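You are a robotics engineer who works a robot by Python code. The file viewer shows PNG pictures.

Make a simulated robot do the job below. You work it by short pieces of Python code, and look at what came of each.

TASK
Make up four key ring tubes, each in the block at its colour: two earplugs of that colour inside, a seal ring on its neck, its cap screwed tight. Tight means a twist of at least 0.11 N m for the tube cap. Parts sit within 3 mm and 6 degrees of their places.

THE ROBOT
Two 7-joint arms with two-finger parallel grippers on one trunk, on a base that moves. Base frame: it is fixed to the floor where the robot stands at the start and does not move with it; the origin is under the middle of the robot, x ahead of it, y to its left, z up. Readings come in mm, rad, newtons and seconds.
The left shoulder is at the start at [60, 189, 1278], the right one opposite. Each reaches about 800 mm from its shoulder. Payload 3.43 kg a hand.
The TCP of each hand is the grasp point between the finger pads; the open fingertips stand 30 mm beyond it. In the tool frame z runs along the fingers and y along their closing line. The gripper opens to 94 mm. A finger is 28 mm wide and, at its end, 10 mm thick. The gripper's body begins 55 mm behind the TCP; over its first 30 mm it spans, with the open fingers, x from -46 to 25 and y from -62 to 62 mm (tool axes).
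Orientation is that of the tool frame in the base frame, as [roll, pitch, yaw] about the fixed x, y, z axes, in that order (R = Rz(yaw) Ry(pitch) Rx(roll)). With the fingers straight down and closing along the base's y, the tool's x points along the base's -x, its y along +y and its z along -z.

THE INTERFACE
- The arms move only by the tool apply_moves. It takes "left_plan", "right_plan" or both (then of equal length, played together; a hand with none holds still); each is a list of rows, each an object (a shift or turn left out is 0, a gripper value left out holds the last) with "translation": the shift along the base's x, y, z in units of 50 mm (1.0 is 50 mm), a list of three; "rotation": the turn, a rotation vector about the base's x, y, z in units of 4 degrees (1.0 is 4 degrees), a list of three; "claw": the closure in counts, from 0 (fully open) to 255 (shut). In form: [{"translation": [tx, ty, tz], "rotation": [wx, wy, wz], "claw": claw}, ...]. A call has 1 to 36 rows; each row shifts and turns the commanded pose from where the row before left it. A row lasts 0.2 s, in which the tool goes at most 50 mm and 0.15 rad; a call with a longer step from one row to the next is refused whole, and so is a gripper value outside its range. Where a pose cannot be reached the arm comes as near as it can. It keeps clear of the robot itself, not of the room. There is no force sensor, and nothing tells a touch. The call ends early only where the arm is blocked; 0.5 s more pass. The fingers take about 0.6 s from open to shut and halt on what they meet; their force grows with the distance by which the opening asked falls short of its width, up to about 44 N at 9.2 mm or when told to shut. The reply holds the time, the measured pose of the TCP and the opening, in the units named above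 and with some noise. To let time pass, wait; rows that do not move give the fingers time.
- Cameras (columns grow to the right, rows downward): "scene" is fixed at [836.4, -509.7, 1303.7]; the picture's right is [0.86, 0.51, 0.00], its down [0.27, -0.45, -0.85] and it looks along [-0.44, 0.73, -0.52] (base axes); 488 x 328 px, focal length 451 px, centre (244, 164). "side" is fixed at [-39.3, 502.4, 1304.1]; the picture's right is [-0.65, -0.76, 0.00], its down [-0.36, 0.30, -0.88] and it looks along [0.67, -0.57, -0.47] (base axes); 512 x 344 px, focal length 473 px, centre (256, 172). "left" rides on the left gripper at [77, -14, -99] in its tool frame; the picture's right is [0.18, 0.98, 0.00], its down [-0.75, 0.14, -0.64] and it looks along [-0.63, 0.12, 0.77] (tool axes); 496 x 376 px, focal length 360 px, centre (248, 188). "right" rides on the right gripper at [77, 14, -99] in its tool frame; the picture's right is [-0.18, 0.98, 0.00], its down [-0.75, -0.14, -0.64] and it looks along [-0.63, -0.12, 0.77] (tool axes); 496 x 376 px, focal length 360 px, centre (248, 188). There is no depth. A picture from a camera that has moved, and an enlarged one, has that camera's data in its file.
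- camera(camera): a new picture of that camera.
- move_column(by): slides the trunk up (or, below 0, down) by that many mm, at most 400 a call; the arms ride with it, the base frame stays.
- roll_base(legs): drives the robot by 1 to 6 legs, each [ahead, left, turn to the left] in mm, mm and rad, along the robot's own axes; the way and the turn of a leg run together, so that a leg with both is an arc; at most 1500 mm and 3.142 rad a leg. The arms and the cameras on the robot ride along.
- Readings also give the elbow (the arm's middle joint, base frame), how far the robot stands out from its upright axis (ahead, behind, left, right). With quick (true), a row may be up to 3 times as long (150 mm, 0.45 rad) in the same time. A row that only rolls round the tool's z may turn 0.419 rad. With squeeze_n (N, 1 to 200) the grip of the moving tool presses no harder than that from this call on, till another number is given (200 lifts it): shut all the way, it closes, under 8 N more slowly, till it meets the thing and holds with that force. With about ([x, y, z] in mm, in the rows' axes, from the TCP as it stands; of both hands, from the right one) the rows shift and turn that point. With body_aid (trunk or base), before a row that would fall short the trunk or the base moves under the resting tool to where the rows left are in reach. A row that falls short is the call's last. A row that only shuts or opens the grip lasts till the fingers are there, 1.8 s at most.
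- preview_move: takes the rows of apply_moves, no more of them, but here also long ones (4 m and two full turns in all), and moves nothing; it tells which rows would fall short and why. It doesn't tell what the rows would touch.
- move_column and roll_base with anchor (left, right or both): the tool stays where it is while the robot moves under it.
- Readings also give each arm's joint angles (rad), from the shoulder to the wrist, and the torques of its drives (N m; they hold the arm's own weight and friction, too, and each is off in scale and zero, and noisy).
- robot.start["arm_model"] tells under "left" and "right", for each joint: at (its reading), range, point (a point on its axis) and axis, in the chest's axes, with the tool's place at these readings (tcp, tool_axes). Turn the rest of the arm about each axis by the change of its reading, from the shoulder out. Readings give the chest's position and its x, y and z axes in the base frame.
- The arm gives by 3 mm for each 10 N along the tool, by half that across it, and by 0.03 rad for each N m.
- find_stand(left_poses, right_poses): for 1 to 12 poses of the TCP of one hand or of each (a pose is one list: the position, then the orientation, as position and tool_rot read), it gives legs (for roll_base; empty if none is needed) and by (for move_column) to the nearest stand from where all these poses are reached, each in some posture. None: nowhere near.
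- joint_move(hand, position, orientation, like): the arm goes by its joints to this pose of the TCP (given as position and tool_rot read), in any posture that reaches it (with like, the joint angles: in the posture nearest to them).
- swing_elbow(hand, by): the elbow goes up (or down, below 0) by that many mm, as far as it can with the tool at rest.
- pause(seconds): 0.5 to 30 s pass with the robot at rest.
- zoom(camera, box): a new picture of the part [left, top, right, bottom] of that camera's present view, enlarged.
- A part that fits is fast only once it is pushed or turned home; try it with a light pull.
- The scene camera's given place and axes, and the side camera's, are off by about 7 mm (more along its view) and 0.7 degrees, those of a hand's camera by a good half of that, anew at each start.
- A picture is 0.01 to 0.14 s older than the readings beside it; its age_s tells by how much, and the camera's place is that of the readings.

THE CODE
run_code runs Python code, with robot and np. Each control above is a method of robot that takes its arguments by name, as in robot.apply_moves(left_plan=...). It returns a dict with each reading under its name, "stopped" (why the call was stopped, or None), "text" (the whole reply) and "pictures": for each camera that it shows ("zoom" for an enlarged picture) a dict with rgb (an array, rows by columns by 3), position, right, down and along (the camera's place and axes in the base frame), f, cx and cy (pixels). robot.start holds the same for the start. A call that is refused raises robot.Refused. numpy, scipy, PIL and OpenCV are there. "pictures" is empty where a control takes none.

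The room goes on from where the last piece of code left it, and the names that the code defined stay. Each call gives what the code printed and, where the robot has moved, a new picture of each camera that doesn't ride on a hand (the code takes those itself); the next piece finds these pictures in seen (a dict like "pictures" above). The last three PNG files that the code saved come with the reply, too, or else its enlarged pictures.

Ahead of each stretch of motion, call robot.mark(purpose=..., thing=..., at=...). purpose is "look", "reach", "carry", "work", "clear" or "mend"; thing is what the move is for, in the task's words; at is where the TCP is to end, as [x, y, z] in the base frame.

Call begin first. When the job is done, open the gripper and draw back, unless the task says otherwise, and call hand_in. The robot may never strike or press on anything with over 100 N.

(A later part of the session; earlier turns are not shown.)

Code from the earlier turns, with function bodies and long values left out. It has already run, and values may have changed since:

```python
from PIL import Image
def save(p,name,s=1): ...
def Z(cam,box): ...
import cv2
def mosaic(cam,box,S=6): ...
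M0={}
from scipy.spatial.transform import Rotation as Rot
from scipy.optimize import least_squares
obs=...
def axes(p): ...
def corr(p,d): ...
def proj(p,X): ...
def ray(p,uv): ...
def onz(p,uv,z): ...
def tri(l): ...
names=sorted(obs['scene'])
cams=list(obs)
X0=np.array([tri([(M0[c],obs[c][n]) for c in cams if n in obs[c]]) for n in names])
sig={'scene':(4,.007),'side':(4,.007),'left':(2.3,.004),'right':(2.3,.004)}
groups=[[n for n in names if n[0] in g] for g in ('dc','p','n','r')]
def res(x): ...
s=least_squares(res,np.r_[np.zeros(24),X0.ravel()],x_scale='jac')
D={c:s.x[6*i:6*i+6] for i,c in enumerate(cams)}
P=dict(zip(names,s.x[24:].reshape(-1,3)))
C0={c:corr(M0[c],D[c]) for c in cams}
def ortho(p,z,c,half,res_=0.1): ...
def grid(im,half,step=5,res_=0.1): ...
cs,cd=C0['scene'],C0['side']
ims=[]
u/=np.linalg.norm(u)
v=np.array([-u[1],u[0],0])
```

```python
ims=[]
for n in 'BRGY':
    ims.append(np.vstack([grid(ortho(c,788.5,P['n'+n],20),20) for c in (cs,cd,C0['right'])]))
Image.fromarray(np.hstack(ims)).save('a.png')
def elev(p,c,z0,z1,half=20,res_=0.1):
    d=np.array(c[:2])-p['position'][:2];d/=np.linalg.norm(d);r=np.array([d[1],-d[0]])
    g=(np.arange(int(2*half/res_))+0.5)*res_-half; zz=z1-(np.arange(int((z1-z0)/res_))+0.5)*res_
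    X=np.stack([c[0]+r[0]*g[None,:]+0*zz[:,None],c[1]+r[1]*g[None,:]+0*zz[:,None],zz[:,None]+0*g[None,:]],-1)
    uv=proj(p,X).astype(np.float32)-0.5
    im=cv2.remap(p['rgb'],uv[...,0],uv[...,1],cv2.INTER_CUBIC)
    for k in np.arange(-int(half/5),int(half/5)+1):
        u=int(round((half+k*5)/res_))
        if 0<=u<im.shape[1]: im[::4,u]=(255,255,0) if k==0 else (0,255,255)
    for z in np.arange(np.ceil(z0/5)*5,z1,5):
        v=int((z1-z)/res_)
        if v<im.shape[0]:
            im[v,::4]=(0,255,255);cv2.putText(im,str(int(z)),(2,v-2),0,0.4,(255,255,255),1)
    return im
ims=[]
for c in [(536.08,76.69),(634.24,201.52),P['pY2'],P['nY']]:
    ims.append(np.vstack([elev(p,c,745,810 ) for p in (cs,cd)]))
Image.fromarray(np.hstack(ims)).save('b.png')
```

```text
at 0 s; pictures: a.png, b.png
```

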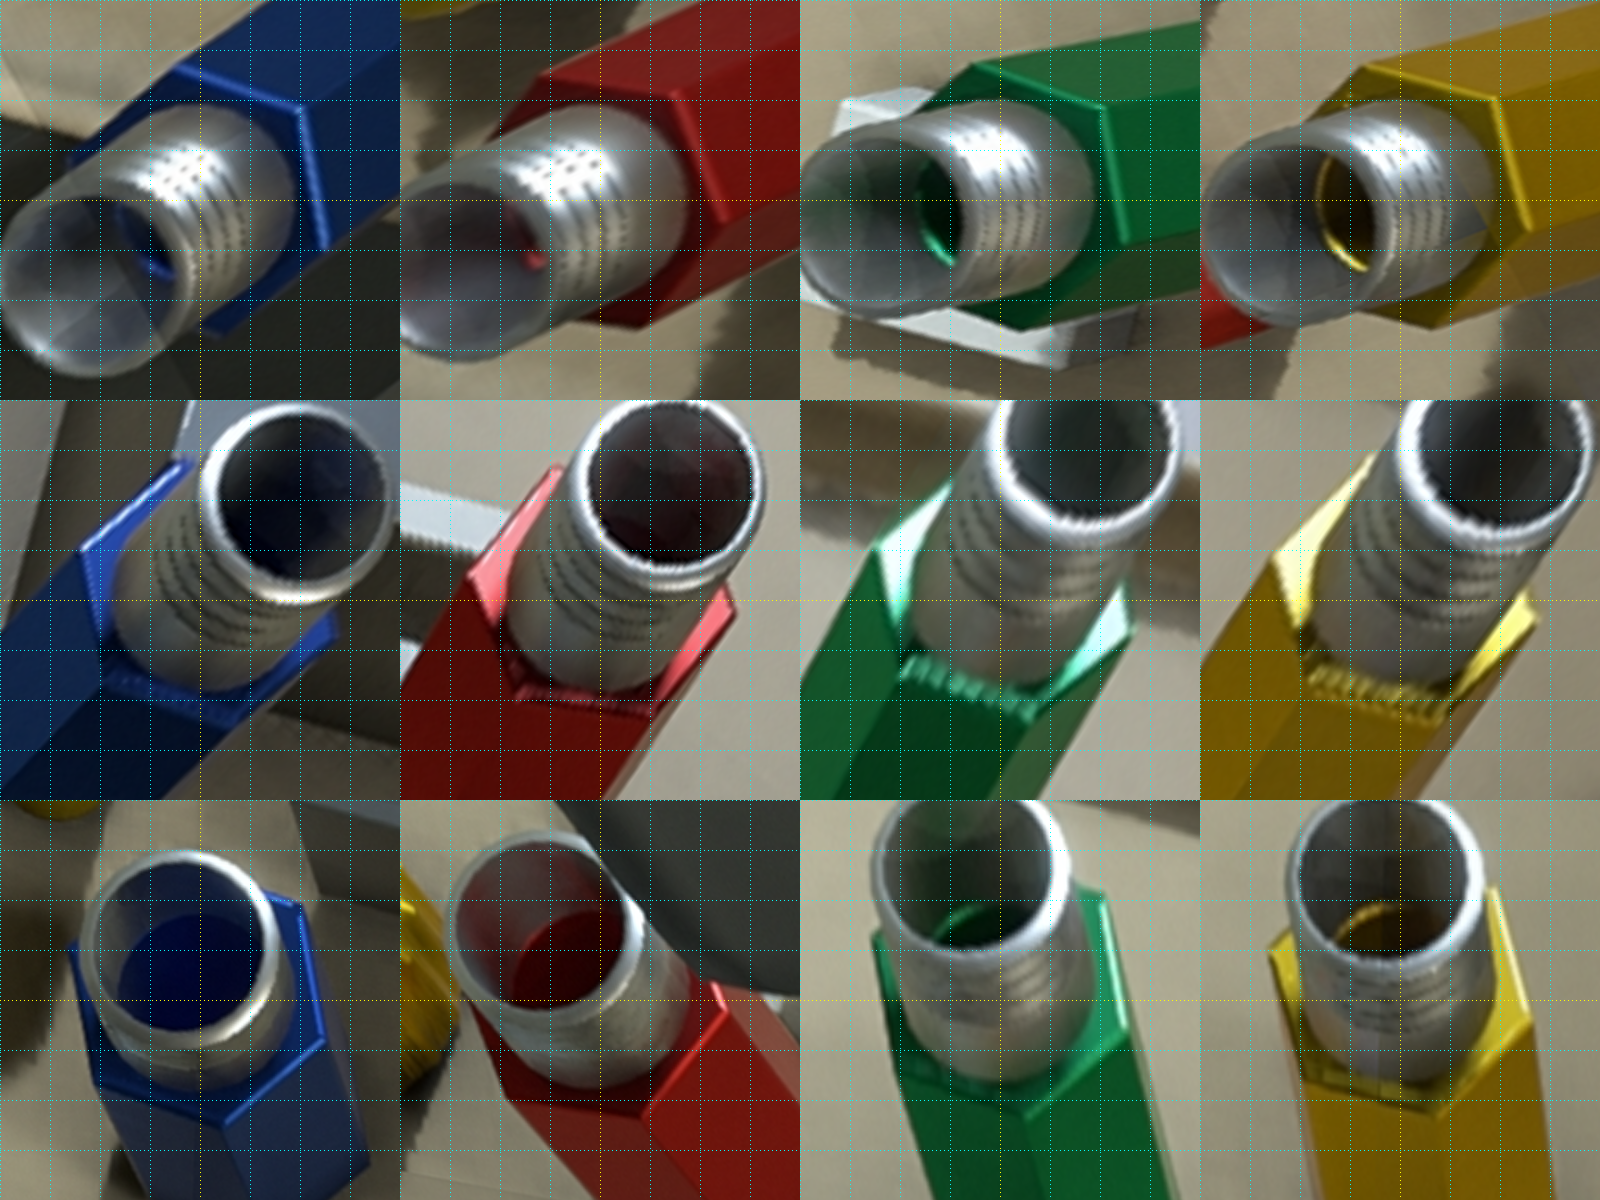

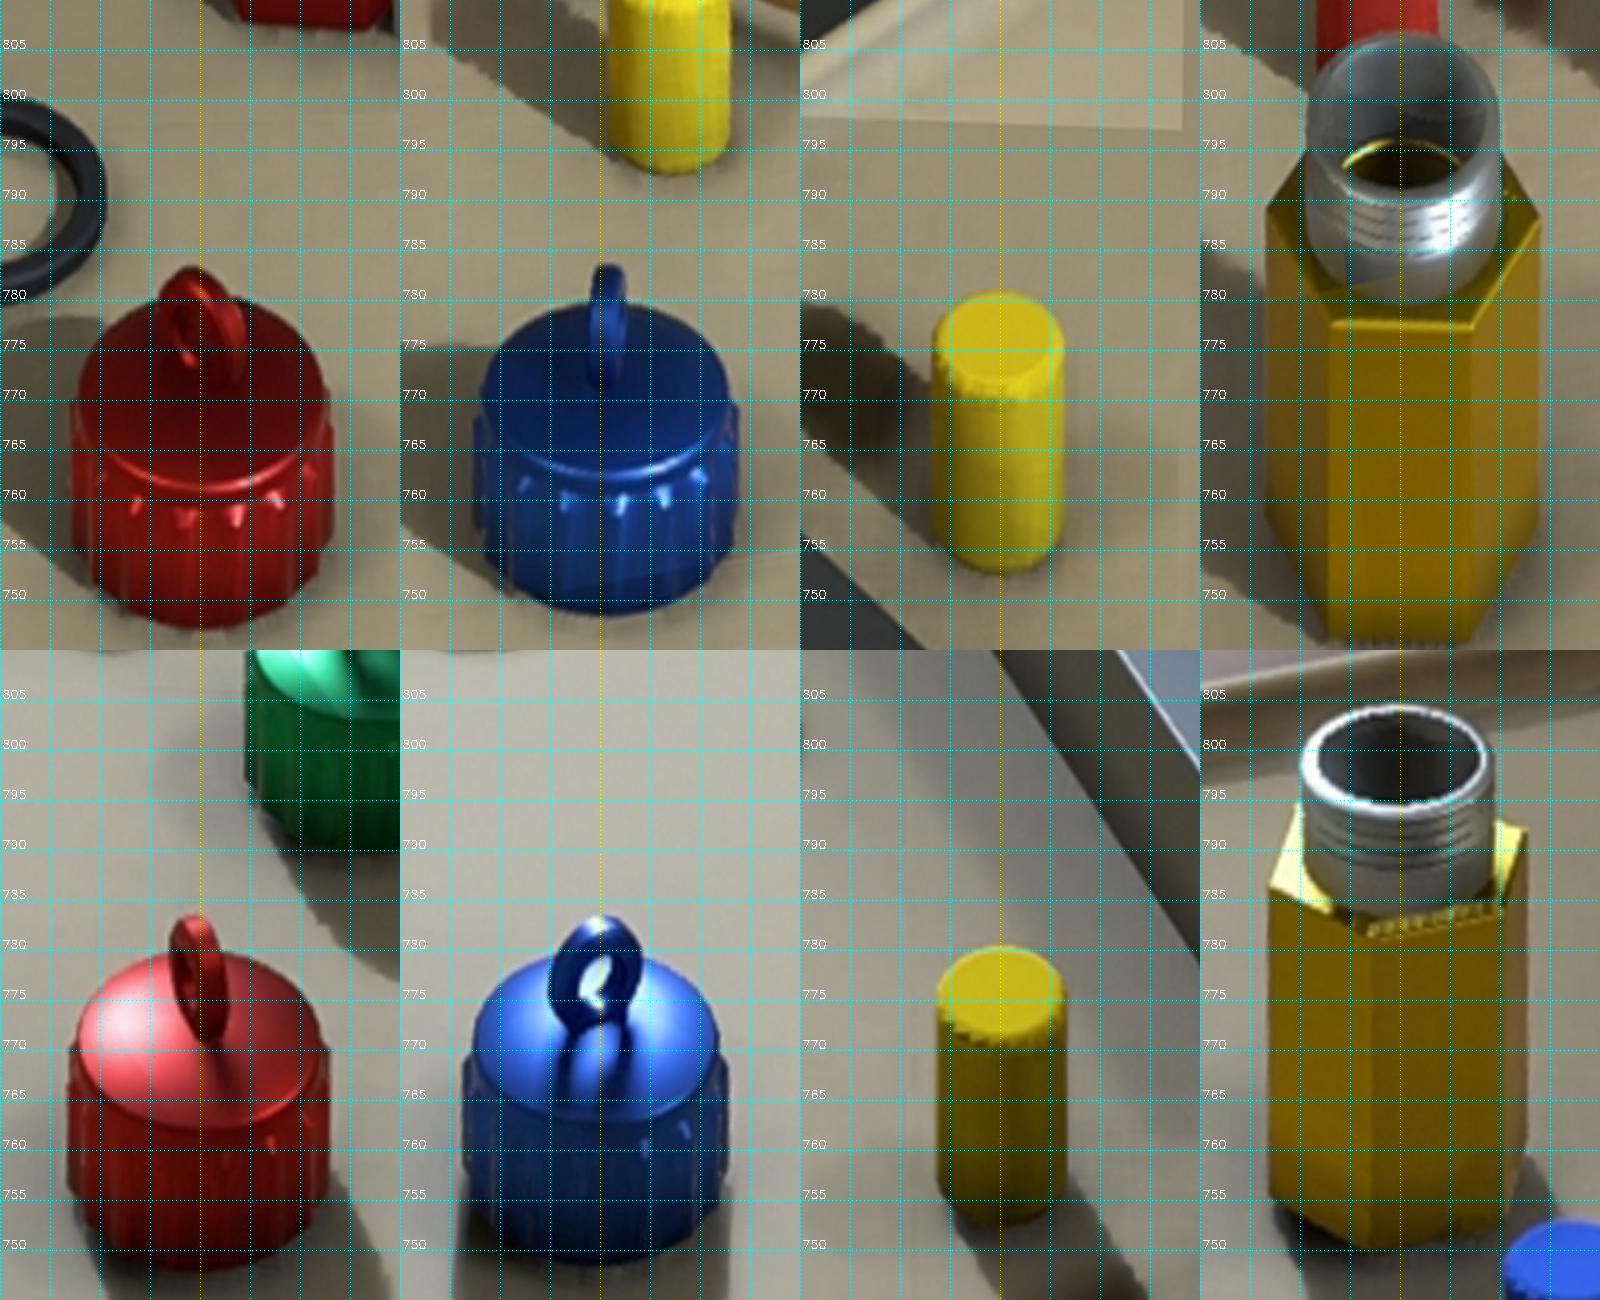

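```python
DOWN=[np.pi,0,np.pi]
pts=[(445,27,808),(770,133,797),(523,271,797),(656,-55,830),(726,175,788),(494,-10,830),(770,133,860),(445,27,860)]
for h in ('left','right'):
    r=robot.find_stand(**{h+'_poses':[list(p)+DOWN for p in pts]})
    print(h,r['text'])
a=Z('scene',[0,120,310,328]);save(a,'a.png',2)
b=Z('scene',[255,15,345,125]);save(b,'b.png',2)
c=Z('side',[70,90,210,215]);save(c,'c.png',2)
print({k:v for k,v in a.items() if k!='rgb'})
```

```text
left legs: [[375.0, -300.0, 0.0]]
by: -100.0
right legs: [[225.0, 300.0, 0.0]]
by: -200.0
{'position': array([ 836.4, -509.7, 1303.7]), 'right': array([0.86, 0.51, 0.  ]), 'down': array([ 0.27, -0.45, -0.85]), 'along': array([-0.44,  0.73, -0.52]), 'f': 709.3, 'cx': 384.1, 'cy': 69.8, 'age_s': 0.054}
at 0 s; pictures: scene, side, a.png, b.png, c.png
```

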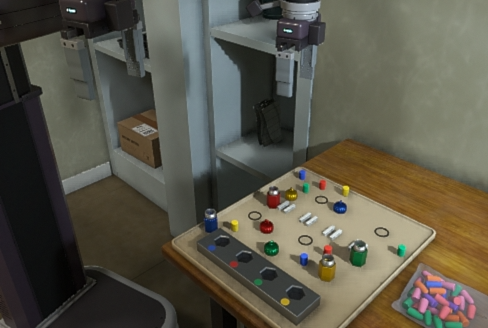

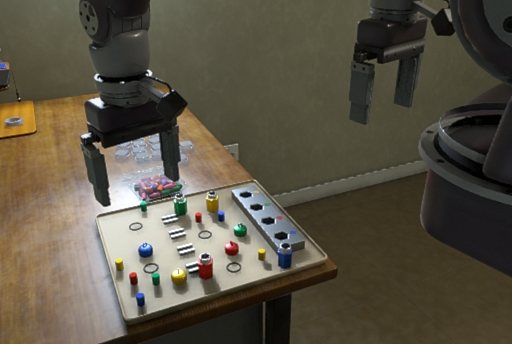

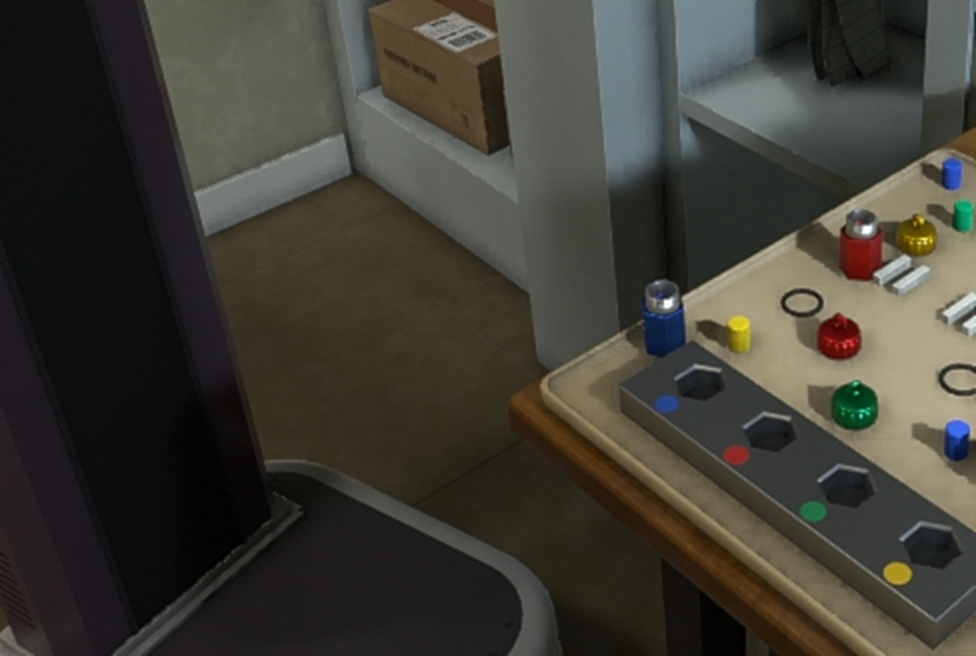

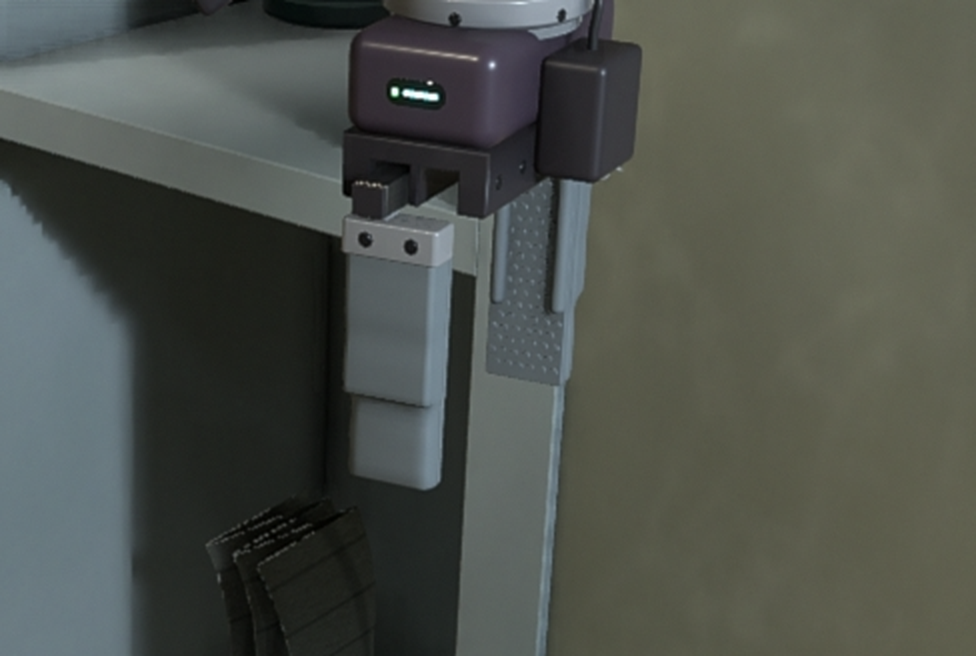

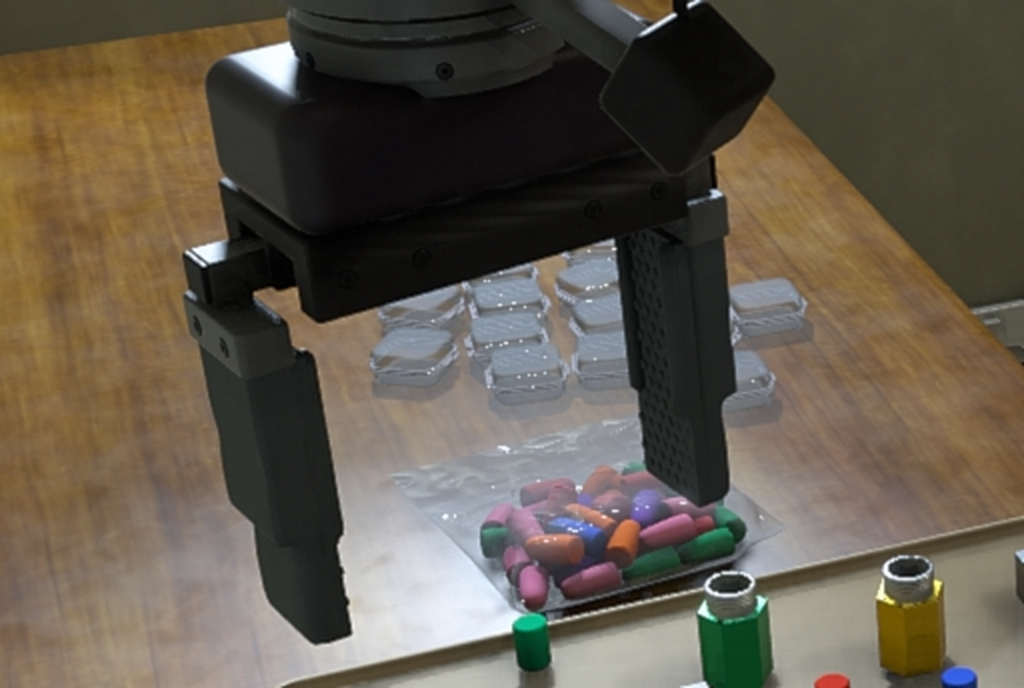

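```python
AM=robot.start['arm_model']
def fk(h,q):
    m=AM[h];R=np.eye(3);t=np.zeros(3);pts=[]
    for i in range(7):
        p=np.array(m['point'][i]);a=np.array(m['axis'][i]);a/=np.linalg.norm(a)
        pts.append(R@p+t)
        Ri=Rot.from_rotvec(a*(q[i]-m['at'][i])).as_matrix()
        t=R@(p-Ri@p)+t;R=R@Ri
    return R@np.array(m['tcp'])+t,R@np.array(m['tool_axes']).T,np.array(pts)
def Rt(psi): return Rot.from_euler('xyz',[np.pi,0,np.pi+np.radians(psi)]).as_matrix()
def ik(h,p,psi,q0=None):
    m=AM[h];lo,hi=np.array(m['range']).T
    q0=np.array(m['at']) if q0 is None else q0
    def f(q):
        a,R,_=fk(h,q);return np.r_[a-p,200*Rot.from_matrix(R@Rt(psi).T).as_rotvec(),0.05*(q-q0)]
    s=least_squares(f,np.clip(q0,lo+.06,hi-.06),bounds=(lo+.05,hi-.05));return s.x,np.linalg.norm(s.fun[:6])
for h,sy in (('left',189),('right',-189)):
  for dz in (-470,-370,-300,-250,-200):
    ok=[r for r in range(100,680,10) if ik(h,np.array([58+r,sy,dz]),0)[1]<0.5]
    print(h,dz,ok[0],ok[-1])
  break
p0s=corr(robot.start['pictures']['scene'],D['scene']);p0d=corr(robot.start['pictures']['side'],D['side'])
print('table corner',tri([(p0s,(161,248)),(p0d,(338,267))]))
for z in (200,250,300,350): print(z,onz(corr(a,D['scene']),np.array([(270,460),(310,460),(500,545),(550,610),(300,510)])/2,z).round(0).tolist())
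print('leg',tri([(p0s,(211,300)),(p0d,(291,300))]))
for uv in [(211,300),(223,315),(240,322)]: print(p0s['position'],ray(p0s,uv))
for uv in [(266,305),(275,300),(291,295)]: print(p0d['position'],ray(p0d,uv))
```

```text
left -470 100 530
left -370 100 550
left -300 100 550
left -250 100 540
left -200 130 520
table corner [386.85 -51.91 746.72]
200 [[-226.0, 201.0, 200.0], [-187.0, 223.0, 200.0], [73.0, 230.0, 200.0], [169.0, 190.0, 200.0], [-141.0, 164.0, 200.0]]
250 [[-178.0, 169.0, 250.0], [-141.0, 189.0, 250.0], [108.0, 197.0, 250.0], [200.0, 158.0, 250.0], [-97.0, 133.0, 250.0]]
300 [[-129.0, 136.0, 300.0], [-94.0, 156.0, 300.0], [143.0, 163.0, 300.0], [230.0, 126.0, 300.0], [-53.0, 102.0, 300.0]]
350 [[-81.0, 104.0, 350.0], [-48.0, 123.0, 350.0], [177.0, 129.0, 350.0], [260.0, 94.0, 350.0], [-8.0, 72.0, 350.0]]
leg [470.04 -20.44 626.68]
[ 837.65 -512.93 1302.57] [-0.4   0.54 -0.74]
[ 837.65 -512.93 1302.57] [-0.37  0.53 -0.76]
[ 837.65 -512.93 1302.57] [-0.33  0.54 -0.77]
[ -37.05  498.47 1302.78] [ 0.54 -0.48 -0.69]
[ -37.05  498.47 1302.78] [ 0.53 -0.5  -0.68]
[ -37.05  498.47 1302.78] [ 0.52 -0.53 -0.67]
at 0 s; pictures: none, as the robot has not moved
```

```python
def show(r,keys=('t','left_position','left_tool_rot','left_gripper_width','left_joint angles','left_joint torques')):
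    print('stopped:',r['stopped'],'|',' '.join(f"{k.replace('left_','')}={np.round(r[k],3).tolist()}" for k in keys))
# noise of the readings at rest
rs=[robot.camera(camera='left') for _ in range(6)]
print(rs[0].keys())
print([r.get('left_position') for r in rs]);print([r['pictures']['left']['position'].tolist() for r in rs])
robot.mark(purpose='reach',thing='red tube',at=[503,259,1004])
r=robot.roll_base(legs=[[125,0,-0.61]],anchor='left')
print(r['text'])
```

```text
dict_keys(['stopped', 'text', 'taken', 'pictures'])
[None, None, None, None, None, None]
[[427.0, 242.0, 1103.3], [427.0, 242.0, 1103.3], [427.0, 242.0, 1103.3], [427.0, 242.0, 1103.3], [427.0, 242.0, 1103.3], [427.0, 242.0, 1103.3]]
t: 5.5
left_position: [500.4, 259.7, 1006.9]
left_tool_rot: [-3.135, -0.002, -3.136]
left_gripper_width: 93.8
left_joint angles: [1.265, 0.422, 0.599, 1.995, 0.023, 0.129, -0.681]
left_joint torques: [-1.93, -10.51, -7.37, -1.58, 0.2, 0.07, -0.05]
left_elbow: [444.3, 217.1, 1473.4]
right_position: [367.3, -282.6, 1088.1]
right_tool_rot: [-3.14, -0.002, 2.539]
right_gripper_width: 94.0
right_joint angles: [-0.419, 0.368, 0.281, 2.122, 0.0, 0.372, 0.419]
right_joint torques: [0.03, -9.92, -7.3, -2.35, -0.06, -0.01, -0.07]
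right_elbow: [236.8, -260.9, 1529.4]
trunk travel left (down, up): [-850.0, 140.0]
robot x, y, heading: [114.9, -37.0, -0.602]
stands out: [397.0, 262.0, 523.0, 274.0]
chest position: [118.9, -37.0, 1277.0]
chest axes: [[0.824, -0.5666, -0.0006], [0.5666, 0.824, -0.0014], [0.0012, 0.0008, 1.0]]
at 6 s; pictures: scene, side
```

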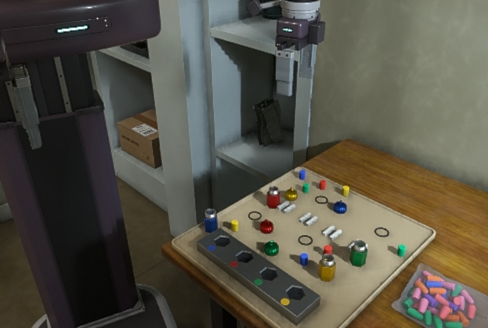

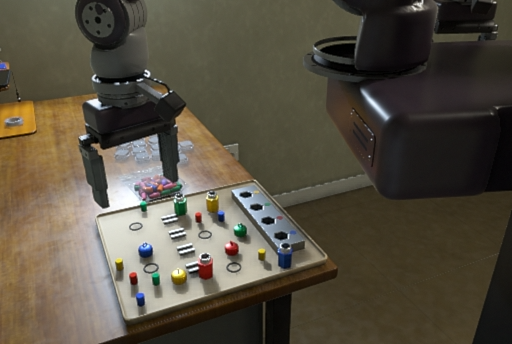

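```python
np.set_printoptions(precision=3,suppress=True,linewidth=160)
def campose(p): return np.array(p['position']),axes(p)
c=robot.camera(camera='left');print(c['text'],c['taken'])
p=c['pictures']['left'];print({k:v for k,v in p.items() if k!='rgb'})
for i in range(4):
    r=robot.pause(seconds=0.5);show(r);print(r['robot x, y, heading'],r['chest position'])
    p=robot.camera(camera='left')['pictures']['left']
    R=Rot.from_euler('xyz',r['left_tool_rot']).as_matrix()
    print('  cam',p['position'],'in tool',R.T@(p['position']-r['left_position']),(R.T@axes(p)).T.ravel())
```

```text
taken 
{'position': array([ 424.7,  246.3, 1104.7]), 'right': array([-0.189,  0.982, -0.006]), 'down': array([0.754, 0.149, 0.639]), 'along': array([ 0.629,  0.117, -0.769]), 'f': 360.4, 'cx': 248.0, 'cy': 188.0, 'age_s': 0.043}
stopped: None | t=6.0 position=[500.4, 259.6, 1006.9] tool_rot=[-3.135, -0.004, -3.136] gripper_width=93.8 joint angles=[1.265, 0.422, 0.599, 1.995, 0.023, 0.129, -0.679] joint torques=[-1.42, -10.17, -7.52, -1.59, 0.29, 0.11, -0.1]
[114.8, -37.0, -0.602] [118.9, -37.1, 1277.0]
  cam [ 424.8  246.2 1104.7] in tool [ 76.064 -13.619 -97.409] [ 0.184  0.983 -0.    -0.753  0.14  -0.643 -0.632  0.118  0.766]
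stopped: None | t=6.5 position=[500.4, 259.6, 1006.9] tool_rot=[-3.135, -0.004, -3.136] gripper_width=93.8 joint angles=[1.265, 0.422, 0.599, 1.995, 0.023, 0.129, -0.679] joint torques=[-1.42, -10.26, -7.28, -1.89, 0.29, 0.14, -0.07]
[114.8, -37.0, -0.602] [118.9, -37.1, 1277.0]
  cam [ 424.8  246.2 1104.7] in tool [ 76.064 -13.619 -97.409] [ 0.183  0.983 -0.    -0.753  0.14  -0.643 -0.632  0.118  0.766]
stopped: None | t=7.1 position=[500.4, 259.6, 1006.9] tool_rot=[-3.135, -0.004, -3.136] gripper_width=93.8 joint angles=[1.265, 0.422, 0.599, 1.995, 0.023, 0.129, -0.679] joint torques=[-1.71, -10.22, -7.47, -1.75, 0.32, 0.13, -0.06]
[114.8, -37.0, -0.602] [118.9, -37.1, 1277.0]
  cam [ 424.8  246.2 1104.7] in tool [ 76.064 -13.619 -97.409] [ 0.183  0.983 -0.    -0.753  0.14  -0.643 -0.632  0.118  0.765]
stopped: None | t=7.6 position=[500.4, 259.6, 1006.9] tool_rot=[-3.135, -0.004, -3.136] gripper_width=93.8 joint angles=[1.265, 0.422, 0.599, 1.995, 0.023, 0.129, -0.679] joint torques=[-1.44, -10.23, -7.5, -1.69, 0.28, 0.15, -0.07]
[114.8, -37.0, -0.602] [118.9, -37.1, 1277.0]
  cam [ 424.8  246.2 1104.7] in tool [ 76.064 -13.619 -97.409] [ 0.183  0.983 -0.    -0.753  0.14  -0.643 -0.632  0.118  0.766]
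at 8 s; pictures: scene, side
```

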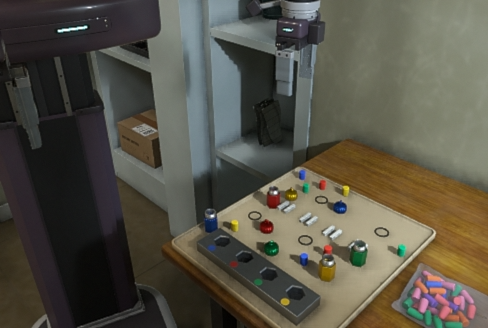

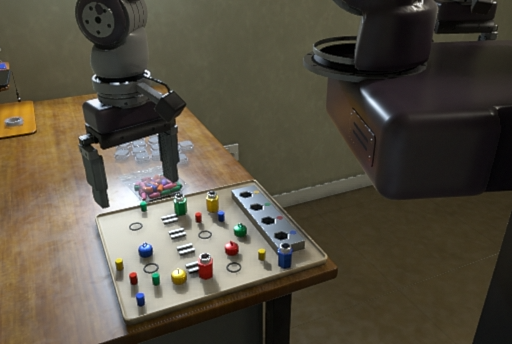

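```python
import time
from scipy.spatial import ConvexHull
from scipy.ndimage import map_coordinates,gaussian_filter
TH=np.linspace(0,2*np.pi,48,endpoint=False)
def circ(r,z): return np.stack([r*np.cos(TH),r*np.sin(TH),np.full_like(TH,z)],-1)
def hexa(af,z,a=0):
    t=np.radians(a+30+60*np.arange(6));R=af/np.sqrt(3);return np.stack([R*np.cos(t),R*np.sin(t),np.full(6,z)],-1)
DIM=dict(z0=757.4,pr=6.5,ph=18.0,ro=13.1,ri=10.7,rh=2.7,dr=6.5,bz=777.0,af=24.0,th=31.3,nr=9.7,nh=41.6,cr=12.6,ch=13.5,cr2=13.0)
def verts(kind,d):
    if kind=='plug': return np.vstack([circ(d['pr']-.5,0),circ(d['pr'],.6),circ(d['pr'],d['ph']-.6),circ(d['pr']-.5,d['ph'])])
    if kind=='ring': return np.vstack([circ(d['ro'],0),circ(d['ro'],d['rh']),circ(d['ri'],0),circ(d['ri'],d['rh'])])
    if kind=='dot': return circ(d['dr'],0)
    if kind=='tube': return np.vstack([hexa(d['af'],0),hexa(d['af'],d['th']),circ(d['nr'],d['th']),circ(d['nr'],d['nh'])])
    if kind=='cap': return np.vstack([circ(d['cr'],0),circ(d['cr2'],1.5),circ(d['cr2'],d['ch']-2.5),circ(d['cr'],d['ch'])])
def hull_pairs(uv,idx):
    h=idx[ConvexHull(uv[idx]).vertices];return list(zip(h,np.roll(h,-1)))
def inpoly(uv,poly,m=0):
    c=cv2.convexHull(poly.astype(np.float32));return np.array([cv2.pointPolygonTest(c,(float(a),float(b)),True)>m for a,b in uv])
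def samples(kind,uv,step):
    n=len(uv);out=[]
    def add(pairs,excl=None,inc=None):
        s=[];acc=0
        for i,j in pairs:
            L=np.linalg.norm(uv[j]-uv[i])
            while acc<L: s.append((i,j,acc/L));acc+=step
            acc-=L
        if not s: return
        s=np.array(s);q=uv[s[:,0].astype(int)]*(1-s[:,2:])+uv[s[:,1].astype(int)]*s[:,2:]
        if excl is not None: s=s[~inpoly(q,excl,-1)]
        if inc is not None: s=s[inpoly(q,inc,0.3)]
        out.append(s)
    A=np.arange
    if kind in('plug','dot','cap'): add(hull_pairs(uv,A(n)))
    elif kind=='ring':
        add(hull_pairs(uv,A(96)));add(hull_pairs(uv,A(96,144)),inc=uv[144:]);add(hull_pairs(uv,A(144,192)),inc=uv[96:144])
    elif kind=='tube':
        add(hull_pairs(uv,A(12)),excl=uv[12:]);add(hull_pairs(uv,A(12,n)))
    s=np.vstack(out);return s[:,0].astype(int),s[:,1].astype(int),s[:,2]
def prep(p):
    if 'g' not in p: p['g']=gaussian_filter(np.sqrt(p['rgb'].astype(np.float32)/255)*0+p['rgb'].astype(np.float32),(0.7,0.7,0))
    return p['g']
def find_edges(p,q,nrm,w):
    g=prep(p);t=np.arange(-w,w+.01,0.25)
    tg=np.stack([-nrm[:,1],nrm[:,0]],-1);prof=0
    for o in(-1,0,1):
        xy=(q[:,None,:]+o*tg[:,None,:]+t[None,:,None]*nrm[:,None,:]-0.5).astype(np.float32)
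        prof=prof+cv2.remap(g,xy[...,0],xy[...,1],cv2.INTER_LINEAR,borderMode=cv2.BORDER_REPLICATE)/3
    gr=np.linalg.norm(prof[:,4:]-prof[:,:-4],axis=-1);tt=t[2:-2]
    k=np.argmax(gr*np.exp(-0.5*(tt/w)**2),1);pk=gr[np.arange(len(k)),k]
    wt=np.clip(gr-0.6*pk[:,None],0,None)*(np.abs(tt[None,:]-tt[k][:,None])<2.1)
    off=(wt*tt).sum(1)/(wt.sum(1)+1e-9)
    H,W=g.shape[:2]
    ok=(pk>4)&(k>0)&(k<len(tt)-1)&(q[:,0]>w)&(q[:,0]<W-w)&(q[:,1]>w)&(q[:,1]<H-w)
    return off,ok,pk
def world(o,d):
    V=verts(o['kind'],d)
    R=Rot.from_euler('z',o.get('yaw',0),degrees=True).as_matrix()
    if 'tilt' in o: R=Rot.from_rotvec([o['tilt'][0],o['tilt'][1],0]).as_matrix()@R
    return V@R.T+o['p']
def measure(p,o,d,w,step=3):
    V=world(o,d);uv=proj(p,V);i,j,a=samples(o['kind'],uv,step)
    q=uv[i]*(1-a[:,None])+uv[j]*a[:,None];t=uv[j]-uv[i];t/=np.linalg.norm(t,axis=1,keepdims=True);nrm=np.stack([t[:,1],-t[:,0]],-1)
    off,ok,pk=find_edges(p,q,nrm,w)
    return dict(i=i[ok],j=j[ok],a=a[ok,None],n=nrm[ok],e=(q+off[:,None]*nrm)[ok],tot=len(q))
def resid(p,V,m):
    uv=proj(p,V);return ((uv[m['i']]*(1-m['a'])+uv[m['j']]*m['a']-m['e'])*m['n']).sum(1)
def draw(p,objs,d,im=None,col=(255,0,255)):
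    im=p['rgb'].copy() if im is None else im
    for o in objs:
        uv=proj(p,world(o,d));i,j,a=samples(o['kind'],uv,4);q=uv[i]*(1-a[:,None])+uv[j]*a[:,None]
        for x,y in q:
            if 0<=x<im.shape[1] and 0<=y<im.shape[0]: im[int(y),int(x)]=col
    return im
O={}
for n in names:
    if n[0]=='p': O[n]=dict(kind='plug',p=np.r_[P[n][:2],757.4])
    if n[0]=='r': O[n]=dict(kind='ring',p=np.r_[P[n][:2],757.4])
    if n[0]=='d': O[n]=dict(kind='dot',p=P[n].copy())
for n,y in zip('BRGY',(-20,-8.3,-18.8,-14.1)): O['t'+n]=dict(kind='tube',p=np.r_[P['n'+n][:2],757.4],yaw=y)
for n,xy in dict(B=(634.3,201.9),R=(536.08,76.69),G=(571.05,28.72),Y=(531.99,193.42)).items(): O['k'+n]=dict(kind='cap',p=np.r_[xy,757.4])
t0=time.time();ML1=mosaic('left',[0,0,320,250],S=4);print(time.time()-t0)
Image.fromarray(draw(C0['scene'],O.values(),DIM)).save('a.png')
Image.fromarray(draw(corr(ML1,D['left']),O.values(),DIM)).save('b.png')
```

```text
7.053960561752319
at 8 s; pictures: a.png, b.png
```

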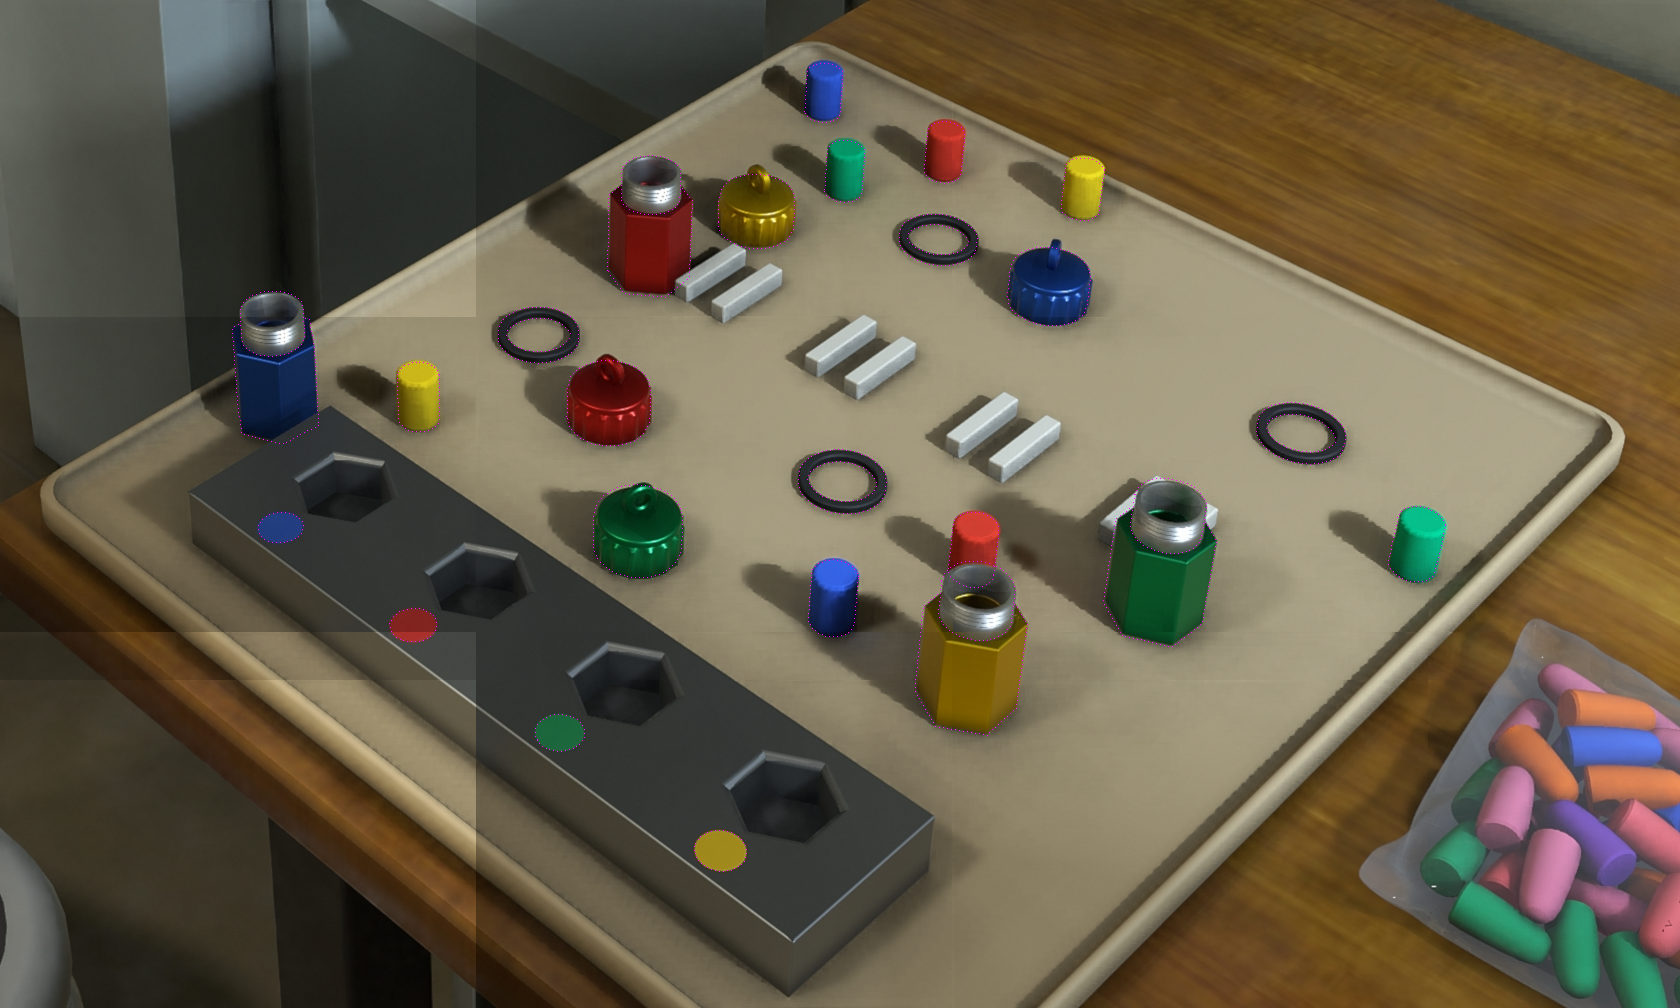

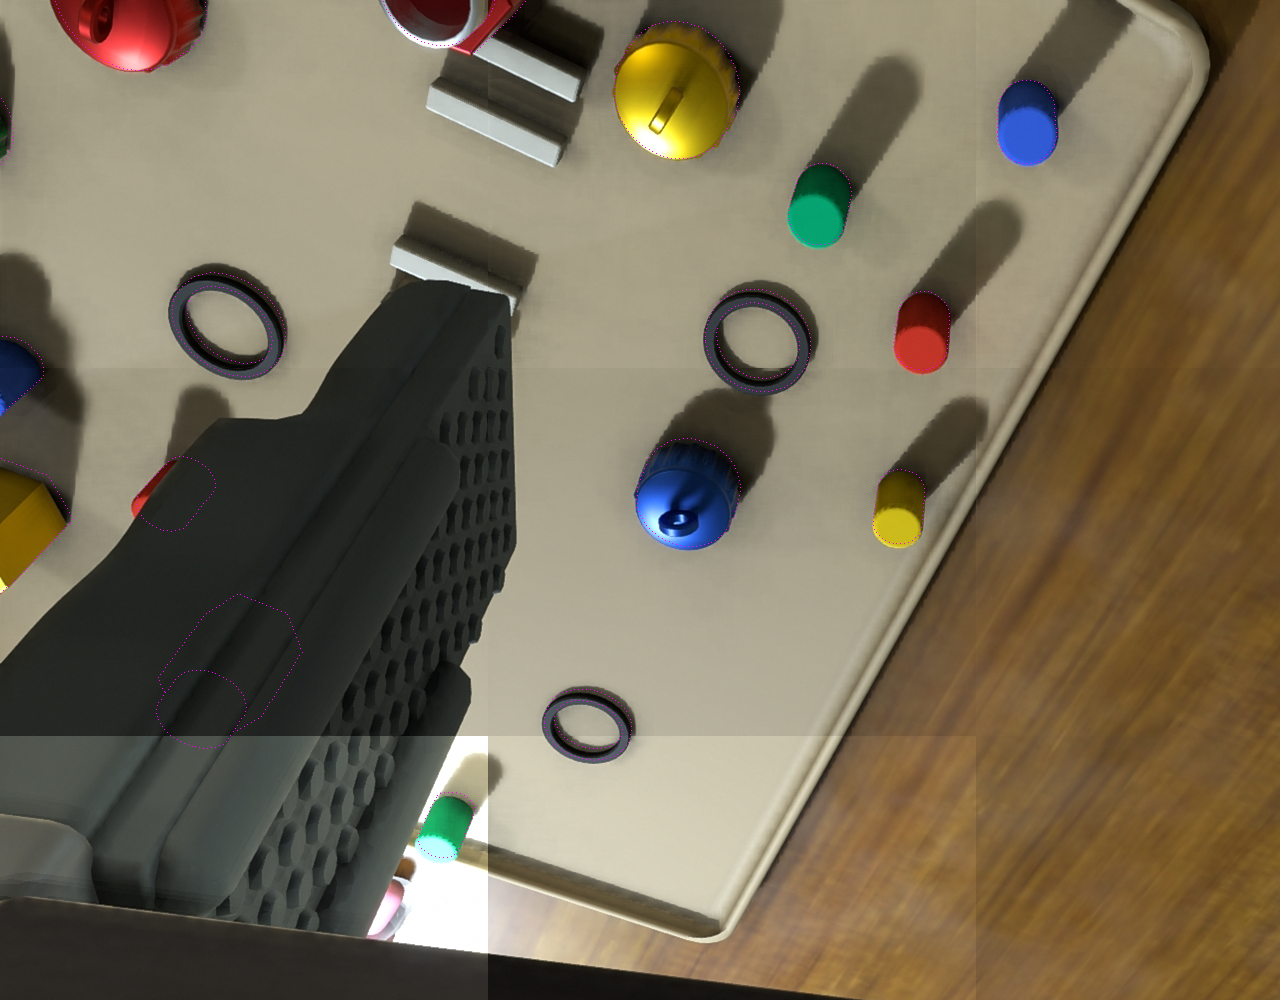

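```python
import copy
from scipy.sparse import lil_matrix
def vis_list(p,objs,d,w=4,thr=0.55):
    out={}
    H,W=p['rgb'].shape[:2]
    for n,o in objs.items():
        if (o['p']-p['position'])@p['along']<30: continue
        c=proj(p,o['p'])
        if not(-30<c[0]<W+30 and -30<c[1]<H+30): continue
        m=measure(p,o,d,w)
        if len(m['e'])<0.4*m['tot']: continue
        out[n]=m
    return out
VIEWS=[dict(cam='scene',p=M0['scene'],d=D['scene'].copy(),use=[n for n in O]),
       dict(cam='side',p=M0['side'],d=D['side'].copy(),use=[n for n in O]),
       dict(cam='right',p=M0['right'],d=D['right'].copy(),use='dB dR dG dY tB tR tY tG pY2 pB2 pR2 r2 kG kY'.split()),
       dict(cam='left',p=M0['left'],d=D['left'].copy(),use='pB1 pG1 pR1 pY1 pG2 r2 r3 r4 kY kB'.split()),
       dict(cam='left',p=ML1,d=D['left'].copy(),use='pB1 pG1 pR1 pY1 pG2 r2 r3 r4 kY kB'.split())]
for v in VIEWS: prep(v['p'])
DL=D['left'].copy()
def BA(w=4,iters=2,sv=(0.5,0.001)):
    global DL
    dn=list(DIM);on=list(O)
    for it in range(iters):
        ms=[]
        for k,v in enumerate(VIEWS):
            q=corr(v['p'],v['d'])
            for n,m in vis_list(q,{n:O[n] for n in v['use']},DIM,w*v.get('ws',1)).items(): ms.append((k,n,m))
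        nv=len(VIEWS);od=6*nv+6;oo=od+len(dn)
        x0=np.r_[np.concatenate([v['d'] for v in VIEWS]),DL,[DIM[k] for k in dn],np.concatenate([[O[n]['p'][0],O[n]['p'][1],O[n].get('yaw',0)] for n in on])]
        def unpack(x):
            d=dict(zip(dn,x[od:oo]));ob={}
            for i,n in enumerate(on):
                a=x[oo+3*i:oo+3*i+3];ob[n]=dict(kind=O[n]['kind'],p=np.array([a[0],a[1],d['bz'] if n[0]=='d' else d['z0']]),yaw=a[2] if n[0]=='t' else 0)
            return d,ob
        def f(x):
            d,ob=unpack(x);Vs={n:world(ob[n],d) for n in on};cq=[corr(v['p'],x[6*k:6*k+6]) for k,v in enumerate(VIEWS)]
            r=[]
            for k,n,m in ms:
                e=resid(cq[k],Vs[n],m)/VIEWS[k].get('ws',1);e=np.sign(e)*np.sqrt(np.log1p((e/0.7)**2))*0.7
                r.append(e/(3.0 if n[0]=='k' else 1.5))
            for k,v in enumerate(VIEWS):
                dd=x[6*k:6*k+6]
                if v['cam']=='left': dd=dd-x[6*nv:od];s=sv
                else: s=sig[v['cam']]
                r+=[dd[:3]/s[0],dd[3:]/s[1]]
            r+=[x[6*nv:6*nv+3]/2.3,x[6*nv+3:od]/.004,(x[od:]-x0[od:])*0.02]
            return np.concatenate(r)
        s=least_squares(f,x0,x_scale='jac',max_nfev=12)
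        d,ob=unpack(s.x);DIM.update(d)
        for n in on: O[n].update(ob[n])
        for k,v in enumerate(VIEWS): v['d']=s.x[6*k:6*k+6].copy()
        DL=s.x[6*nv:od].copy()
    print('cost',s.cost,len(s.fun),'DL',DL[:3],np.degrees(DL[3:]))
    for v in VIEWS: print(v['cam'],v['d'][:3],np.degrees(v['d'][3:]))
    print({k:round(float(v),2) for k,v in DIM.items()})
t0=time.time();BA(5,1);BA(3,1);print(time.time()-t0)
for n in O: print(n,O[n]['p'].round(2),round(O[n].get('yaw',0),1),end='; ')
```

```text
cost 384.923035948809 8206 DL [1.993 0.001 1.078] [-0.36  -0.133 -0.146]
scene [-1.785  1.379 -1.559] [0.112 0.318 0.777]
side [ 0.541 -2.029  3.225] [ 0.067 -0.178  0.021]
right [-0.367 -0.132 -1.227] [0.424 0.492 0.094]
left [2.319 0.301 0.687] [-0.384 -0.18  -0.147]
left [ 1.761 -0.3    1.519] [-0.358 -0.093 -0.155]
{'z0': 757.92, 'pr': 6.59, 'ph': 18.31, 'ro': 13.37, 'ri': 10.32, 'rh': 2.11, 'dr': 6.48, 'bz': 777.44, 'af': 23.54, 'th': 31.38, 'nr': 9.75, 'nh': 40.47, 'cr': 12.52, 'ch': 12.99, 'cr2': 13.21}
cost 228.44794241294744 8340 DL [1.943 0.073 1.06 ] [-0.384 -0.118 -0.132]
scene [-1.666  0.907 -1.83 ] [0.092 0.322 0.787]
side [ 0.623 -2.071  3.17 ] [ 0.07  -0.192  0.043]
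right [-0.32  -0.367 -1.085] [0.392 0.505 0.114]
left [2.287 0.409 0.618] [-0.408 -0.168 -0.133]
left [ 1.69  -0.26   1.551] [-0.385 -0.075 -0.141]
{'z0': 758.07, 'pr': 6.6, 'ph': 18.28, 'ro': 13.39, 'ri': 10.31, 'rh': 2.06, 'dr': 6.48, 'bz': 777.53, 'af': 23.54, 'th': 31.38, 'nr': 9.78, 'nh': 40.53, 'cr': 12.57, 'ch': 12.87, 'cr2': 13.2}
51.80792260169983
dB [487.25 -33.32 777.53] 0; dG [595.01 -63.13 777.53] 0; dR [541.11 -48.22 777.53] 0; dY [648.89 -78.03 777.53] 0; pB1 [522.3  272.11 758.07] 0; pB2 [633.01  29.43 758.07] 0; pG1 [549.61 228.76 758.07] 0; pG2 [770.61 133.21 758.07] 0; pR1 [575.57 257.08 758.07] 0; pR2 [660.03  67.89 758.07] 0; pY1 [625.66 258.88 758.07] 0; pY2 [483.85  48.12 758.07] 0; r1 [496.82 102.67 758.07] 0; r2 [590.31 216.64 758.07] 0; r3 [611.91  85.19 758.07] 0; r4 [726.17 175.79 758.07] 0; tB [444.88  27.38 758.07] -19.3; tR [512.17 151.85 758.07] -10.4; tG [711.3   77.97 758.07] -19.4; tY [677.42  19.7  758.07] -14.8; kB [634.59 202.46 758.07] 0; kR [536.11  77.27 758.07] 0; kG [571.28  28.86 758.07] 0; kY [531.78 194.4  758.07] 0;
at 8 s; pictures: none, as the robot has not moved
```

```python
az=np.radians(10.6);el=np.radians(40)
m_al=np.array([-np.sin(el)*np.cos(az),np.sin(el)*np.sin(az),np.cos(el)]);m_r=np.array([np.sin(az),np.cos(az),0]);m_d=np.cross(m_al,m_r)
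MR=np.array([m_r,m_d,m_al]).T;MT=np.array([77,-14.4,-99.]);print(MR.T)
def tool_of(p):
    R=axes(p)@MR.T;return np.array(p['position'])-R@MT,R
def uncorr(q,d):
    A=axes(q)@Rot.from_rotvec(d[3:6]).as_matrix().T;p=dict(q);p['right'],p['down'],p['along']=A.T;p['position']=q['position']-A@d[:3];return p
def psi_of(R): return np.degrees(np.arctan2(-R[0,1],R[1,1]))
def tilt_of(R): return np.degrees(-R[:2,2])
def here():
    p=robot.camera(camera='left')['pictures']['left'];return tool_of(p)
def claw(w): return float(np.clip(255*(1-w/94.),0,255))
def curve(pts,rad=30):
    pts=[np.array(p,float) for p in pts];out=[pts[0]]
    for i in range(1,len(pts)-1):
        a,b,c=pts[i-1:i+2];l1,l2=np.linalg.norm(b-a),np.linalg.norm(c-b)
        r1=min(rad,l1*(0.6 if i==1 else 0.5));r2=min(rad,l2*(0.6 if i==len(pts)-2 else 0.5))
        s,e=b+(a-b)/l1*r1,b+(c-b)/l2*r2
        for t in np.linspace(0,1,12): out.append((1-t)**2*s+2*t*(1-t)*b+t*t*e)
    out.append(pts[-1]);out=np.array(out)
    L=np.r_[0,np.cumsum(np.linalg.norm(np.diff(out,axis=0),axis=1))];return out,L
def sm(t): t=np.clip(t,0,1);return t*t*(3-2*t)
def rows(pts,rv=(0,0,0),w=None,v=38,rot=(0,1),cl=(0,1),n=None,rad=30):
    """pts: path; rv: whole turn (rotvec, rad); w=(from,to) opening"""
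    c,L=curve(pts,rad);rv=np.array(rv,float)
    if n is None: n=max(2,int(np.ceil(1.5*L[-1]/v)),int(np.ceil(1.5*np.linalg.norm(rv)/0.14/(rot[1]-rot[0]))))
    t=np.arange(n+1)/n;s=sm(t)*L[-1]
    X=np.stack([np.interp(s,L,c[:,k]) for k in range(3)],-1) if L[-1]>1e-6 else np.tile(c[0],(n+1,1))
    a=sm((t-rot[0])/(rot[1]-rot[0]));out=[]
    for i in range(n):
        r=dict(translation=((X[i+1]-X[i])/50).tolist(),rotation=(rv*(a[i+1]-a[i])/np.radians(4)).tolist())
        if w is not None and t[i+1]>cl[0]: r['claw']=claw(w[0]+(w[1]-w[0])*float(np.clip((t[i+1]-cl[0])/(cl[1]-cl[0]),0,1)))
        out.append(r)
    return out
def turn_to(R,psi): return Rot.from_matrix(Rt(psi)@R.T).as_rotvec()
LOG=[]
def run(rw,**k):
    r=robot.apply_moves(left_plan=rw,**k);show(r);LOG.append(r)
    if r['stopped']: print(r['text'])
    return r
def status(tag=''):
    t,R=here();print(tag,'tool(cam)',t.round(2),'psi',round(psi_of(R),2),'tilt',tilt_of(R).round(2));return t,R
t,R=status()
psi=O['tR']['yaw']+60-90
goal=np.r_[O['tR']['p'][:2],858]
rw=rows([t,goal+[0,10,50],goal],turn_to(R,psi),w=(94,44))
print(len(rw),robot.preview_move(left_plan=rw)['text'])
robot.mark(purpose='reach',thing='red tube',at=[512,152,809])
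r=run(rw);print(goal,psi);t,R=status()
ML2=mosaic('left',[0,0,496,270],S=3)
Image.fromarray(draw(corr(ML2,DL),O.values(),DIM)).save('a.png')
```

```text
[[ 0.184  0.983  0.   ]
 [-0.753  0.141 -0.643]
 [-0.632  0.118  0.766]]
 tool(cam) [ 501.4   260.37 1005.36] psi 0.29 tilt [0.19 0.36]
8 every row is in reach
stopped: None | t=10.2 position=[510.1, 153.2, 860.0] tool_rot=[-3.141, -0.003, 2.439] gripper_width=44.1 joint angles=[0.881, 0.438, 1.449, 1.244, -0.11, 0.012, -0.873] joint torques=[-1.21, -9.11, -6.84, -1.08, 0.28, 0.08, -0.1]
[512.168 151.846 858.   ] -40.38356707021924
 tool(cam) [511.29 152.49 858.09] psi -40.29 tilt [ 0.26 -0.  ]
at 10 s; pictures: scene, side, a.png
```

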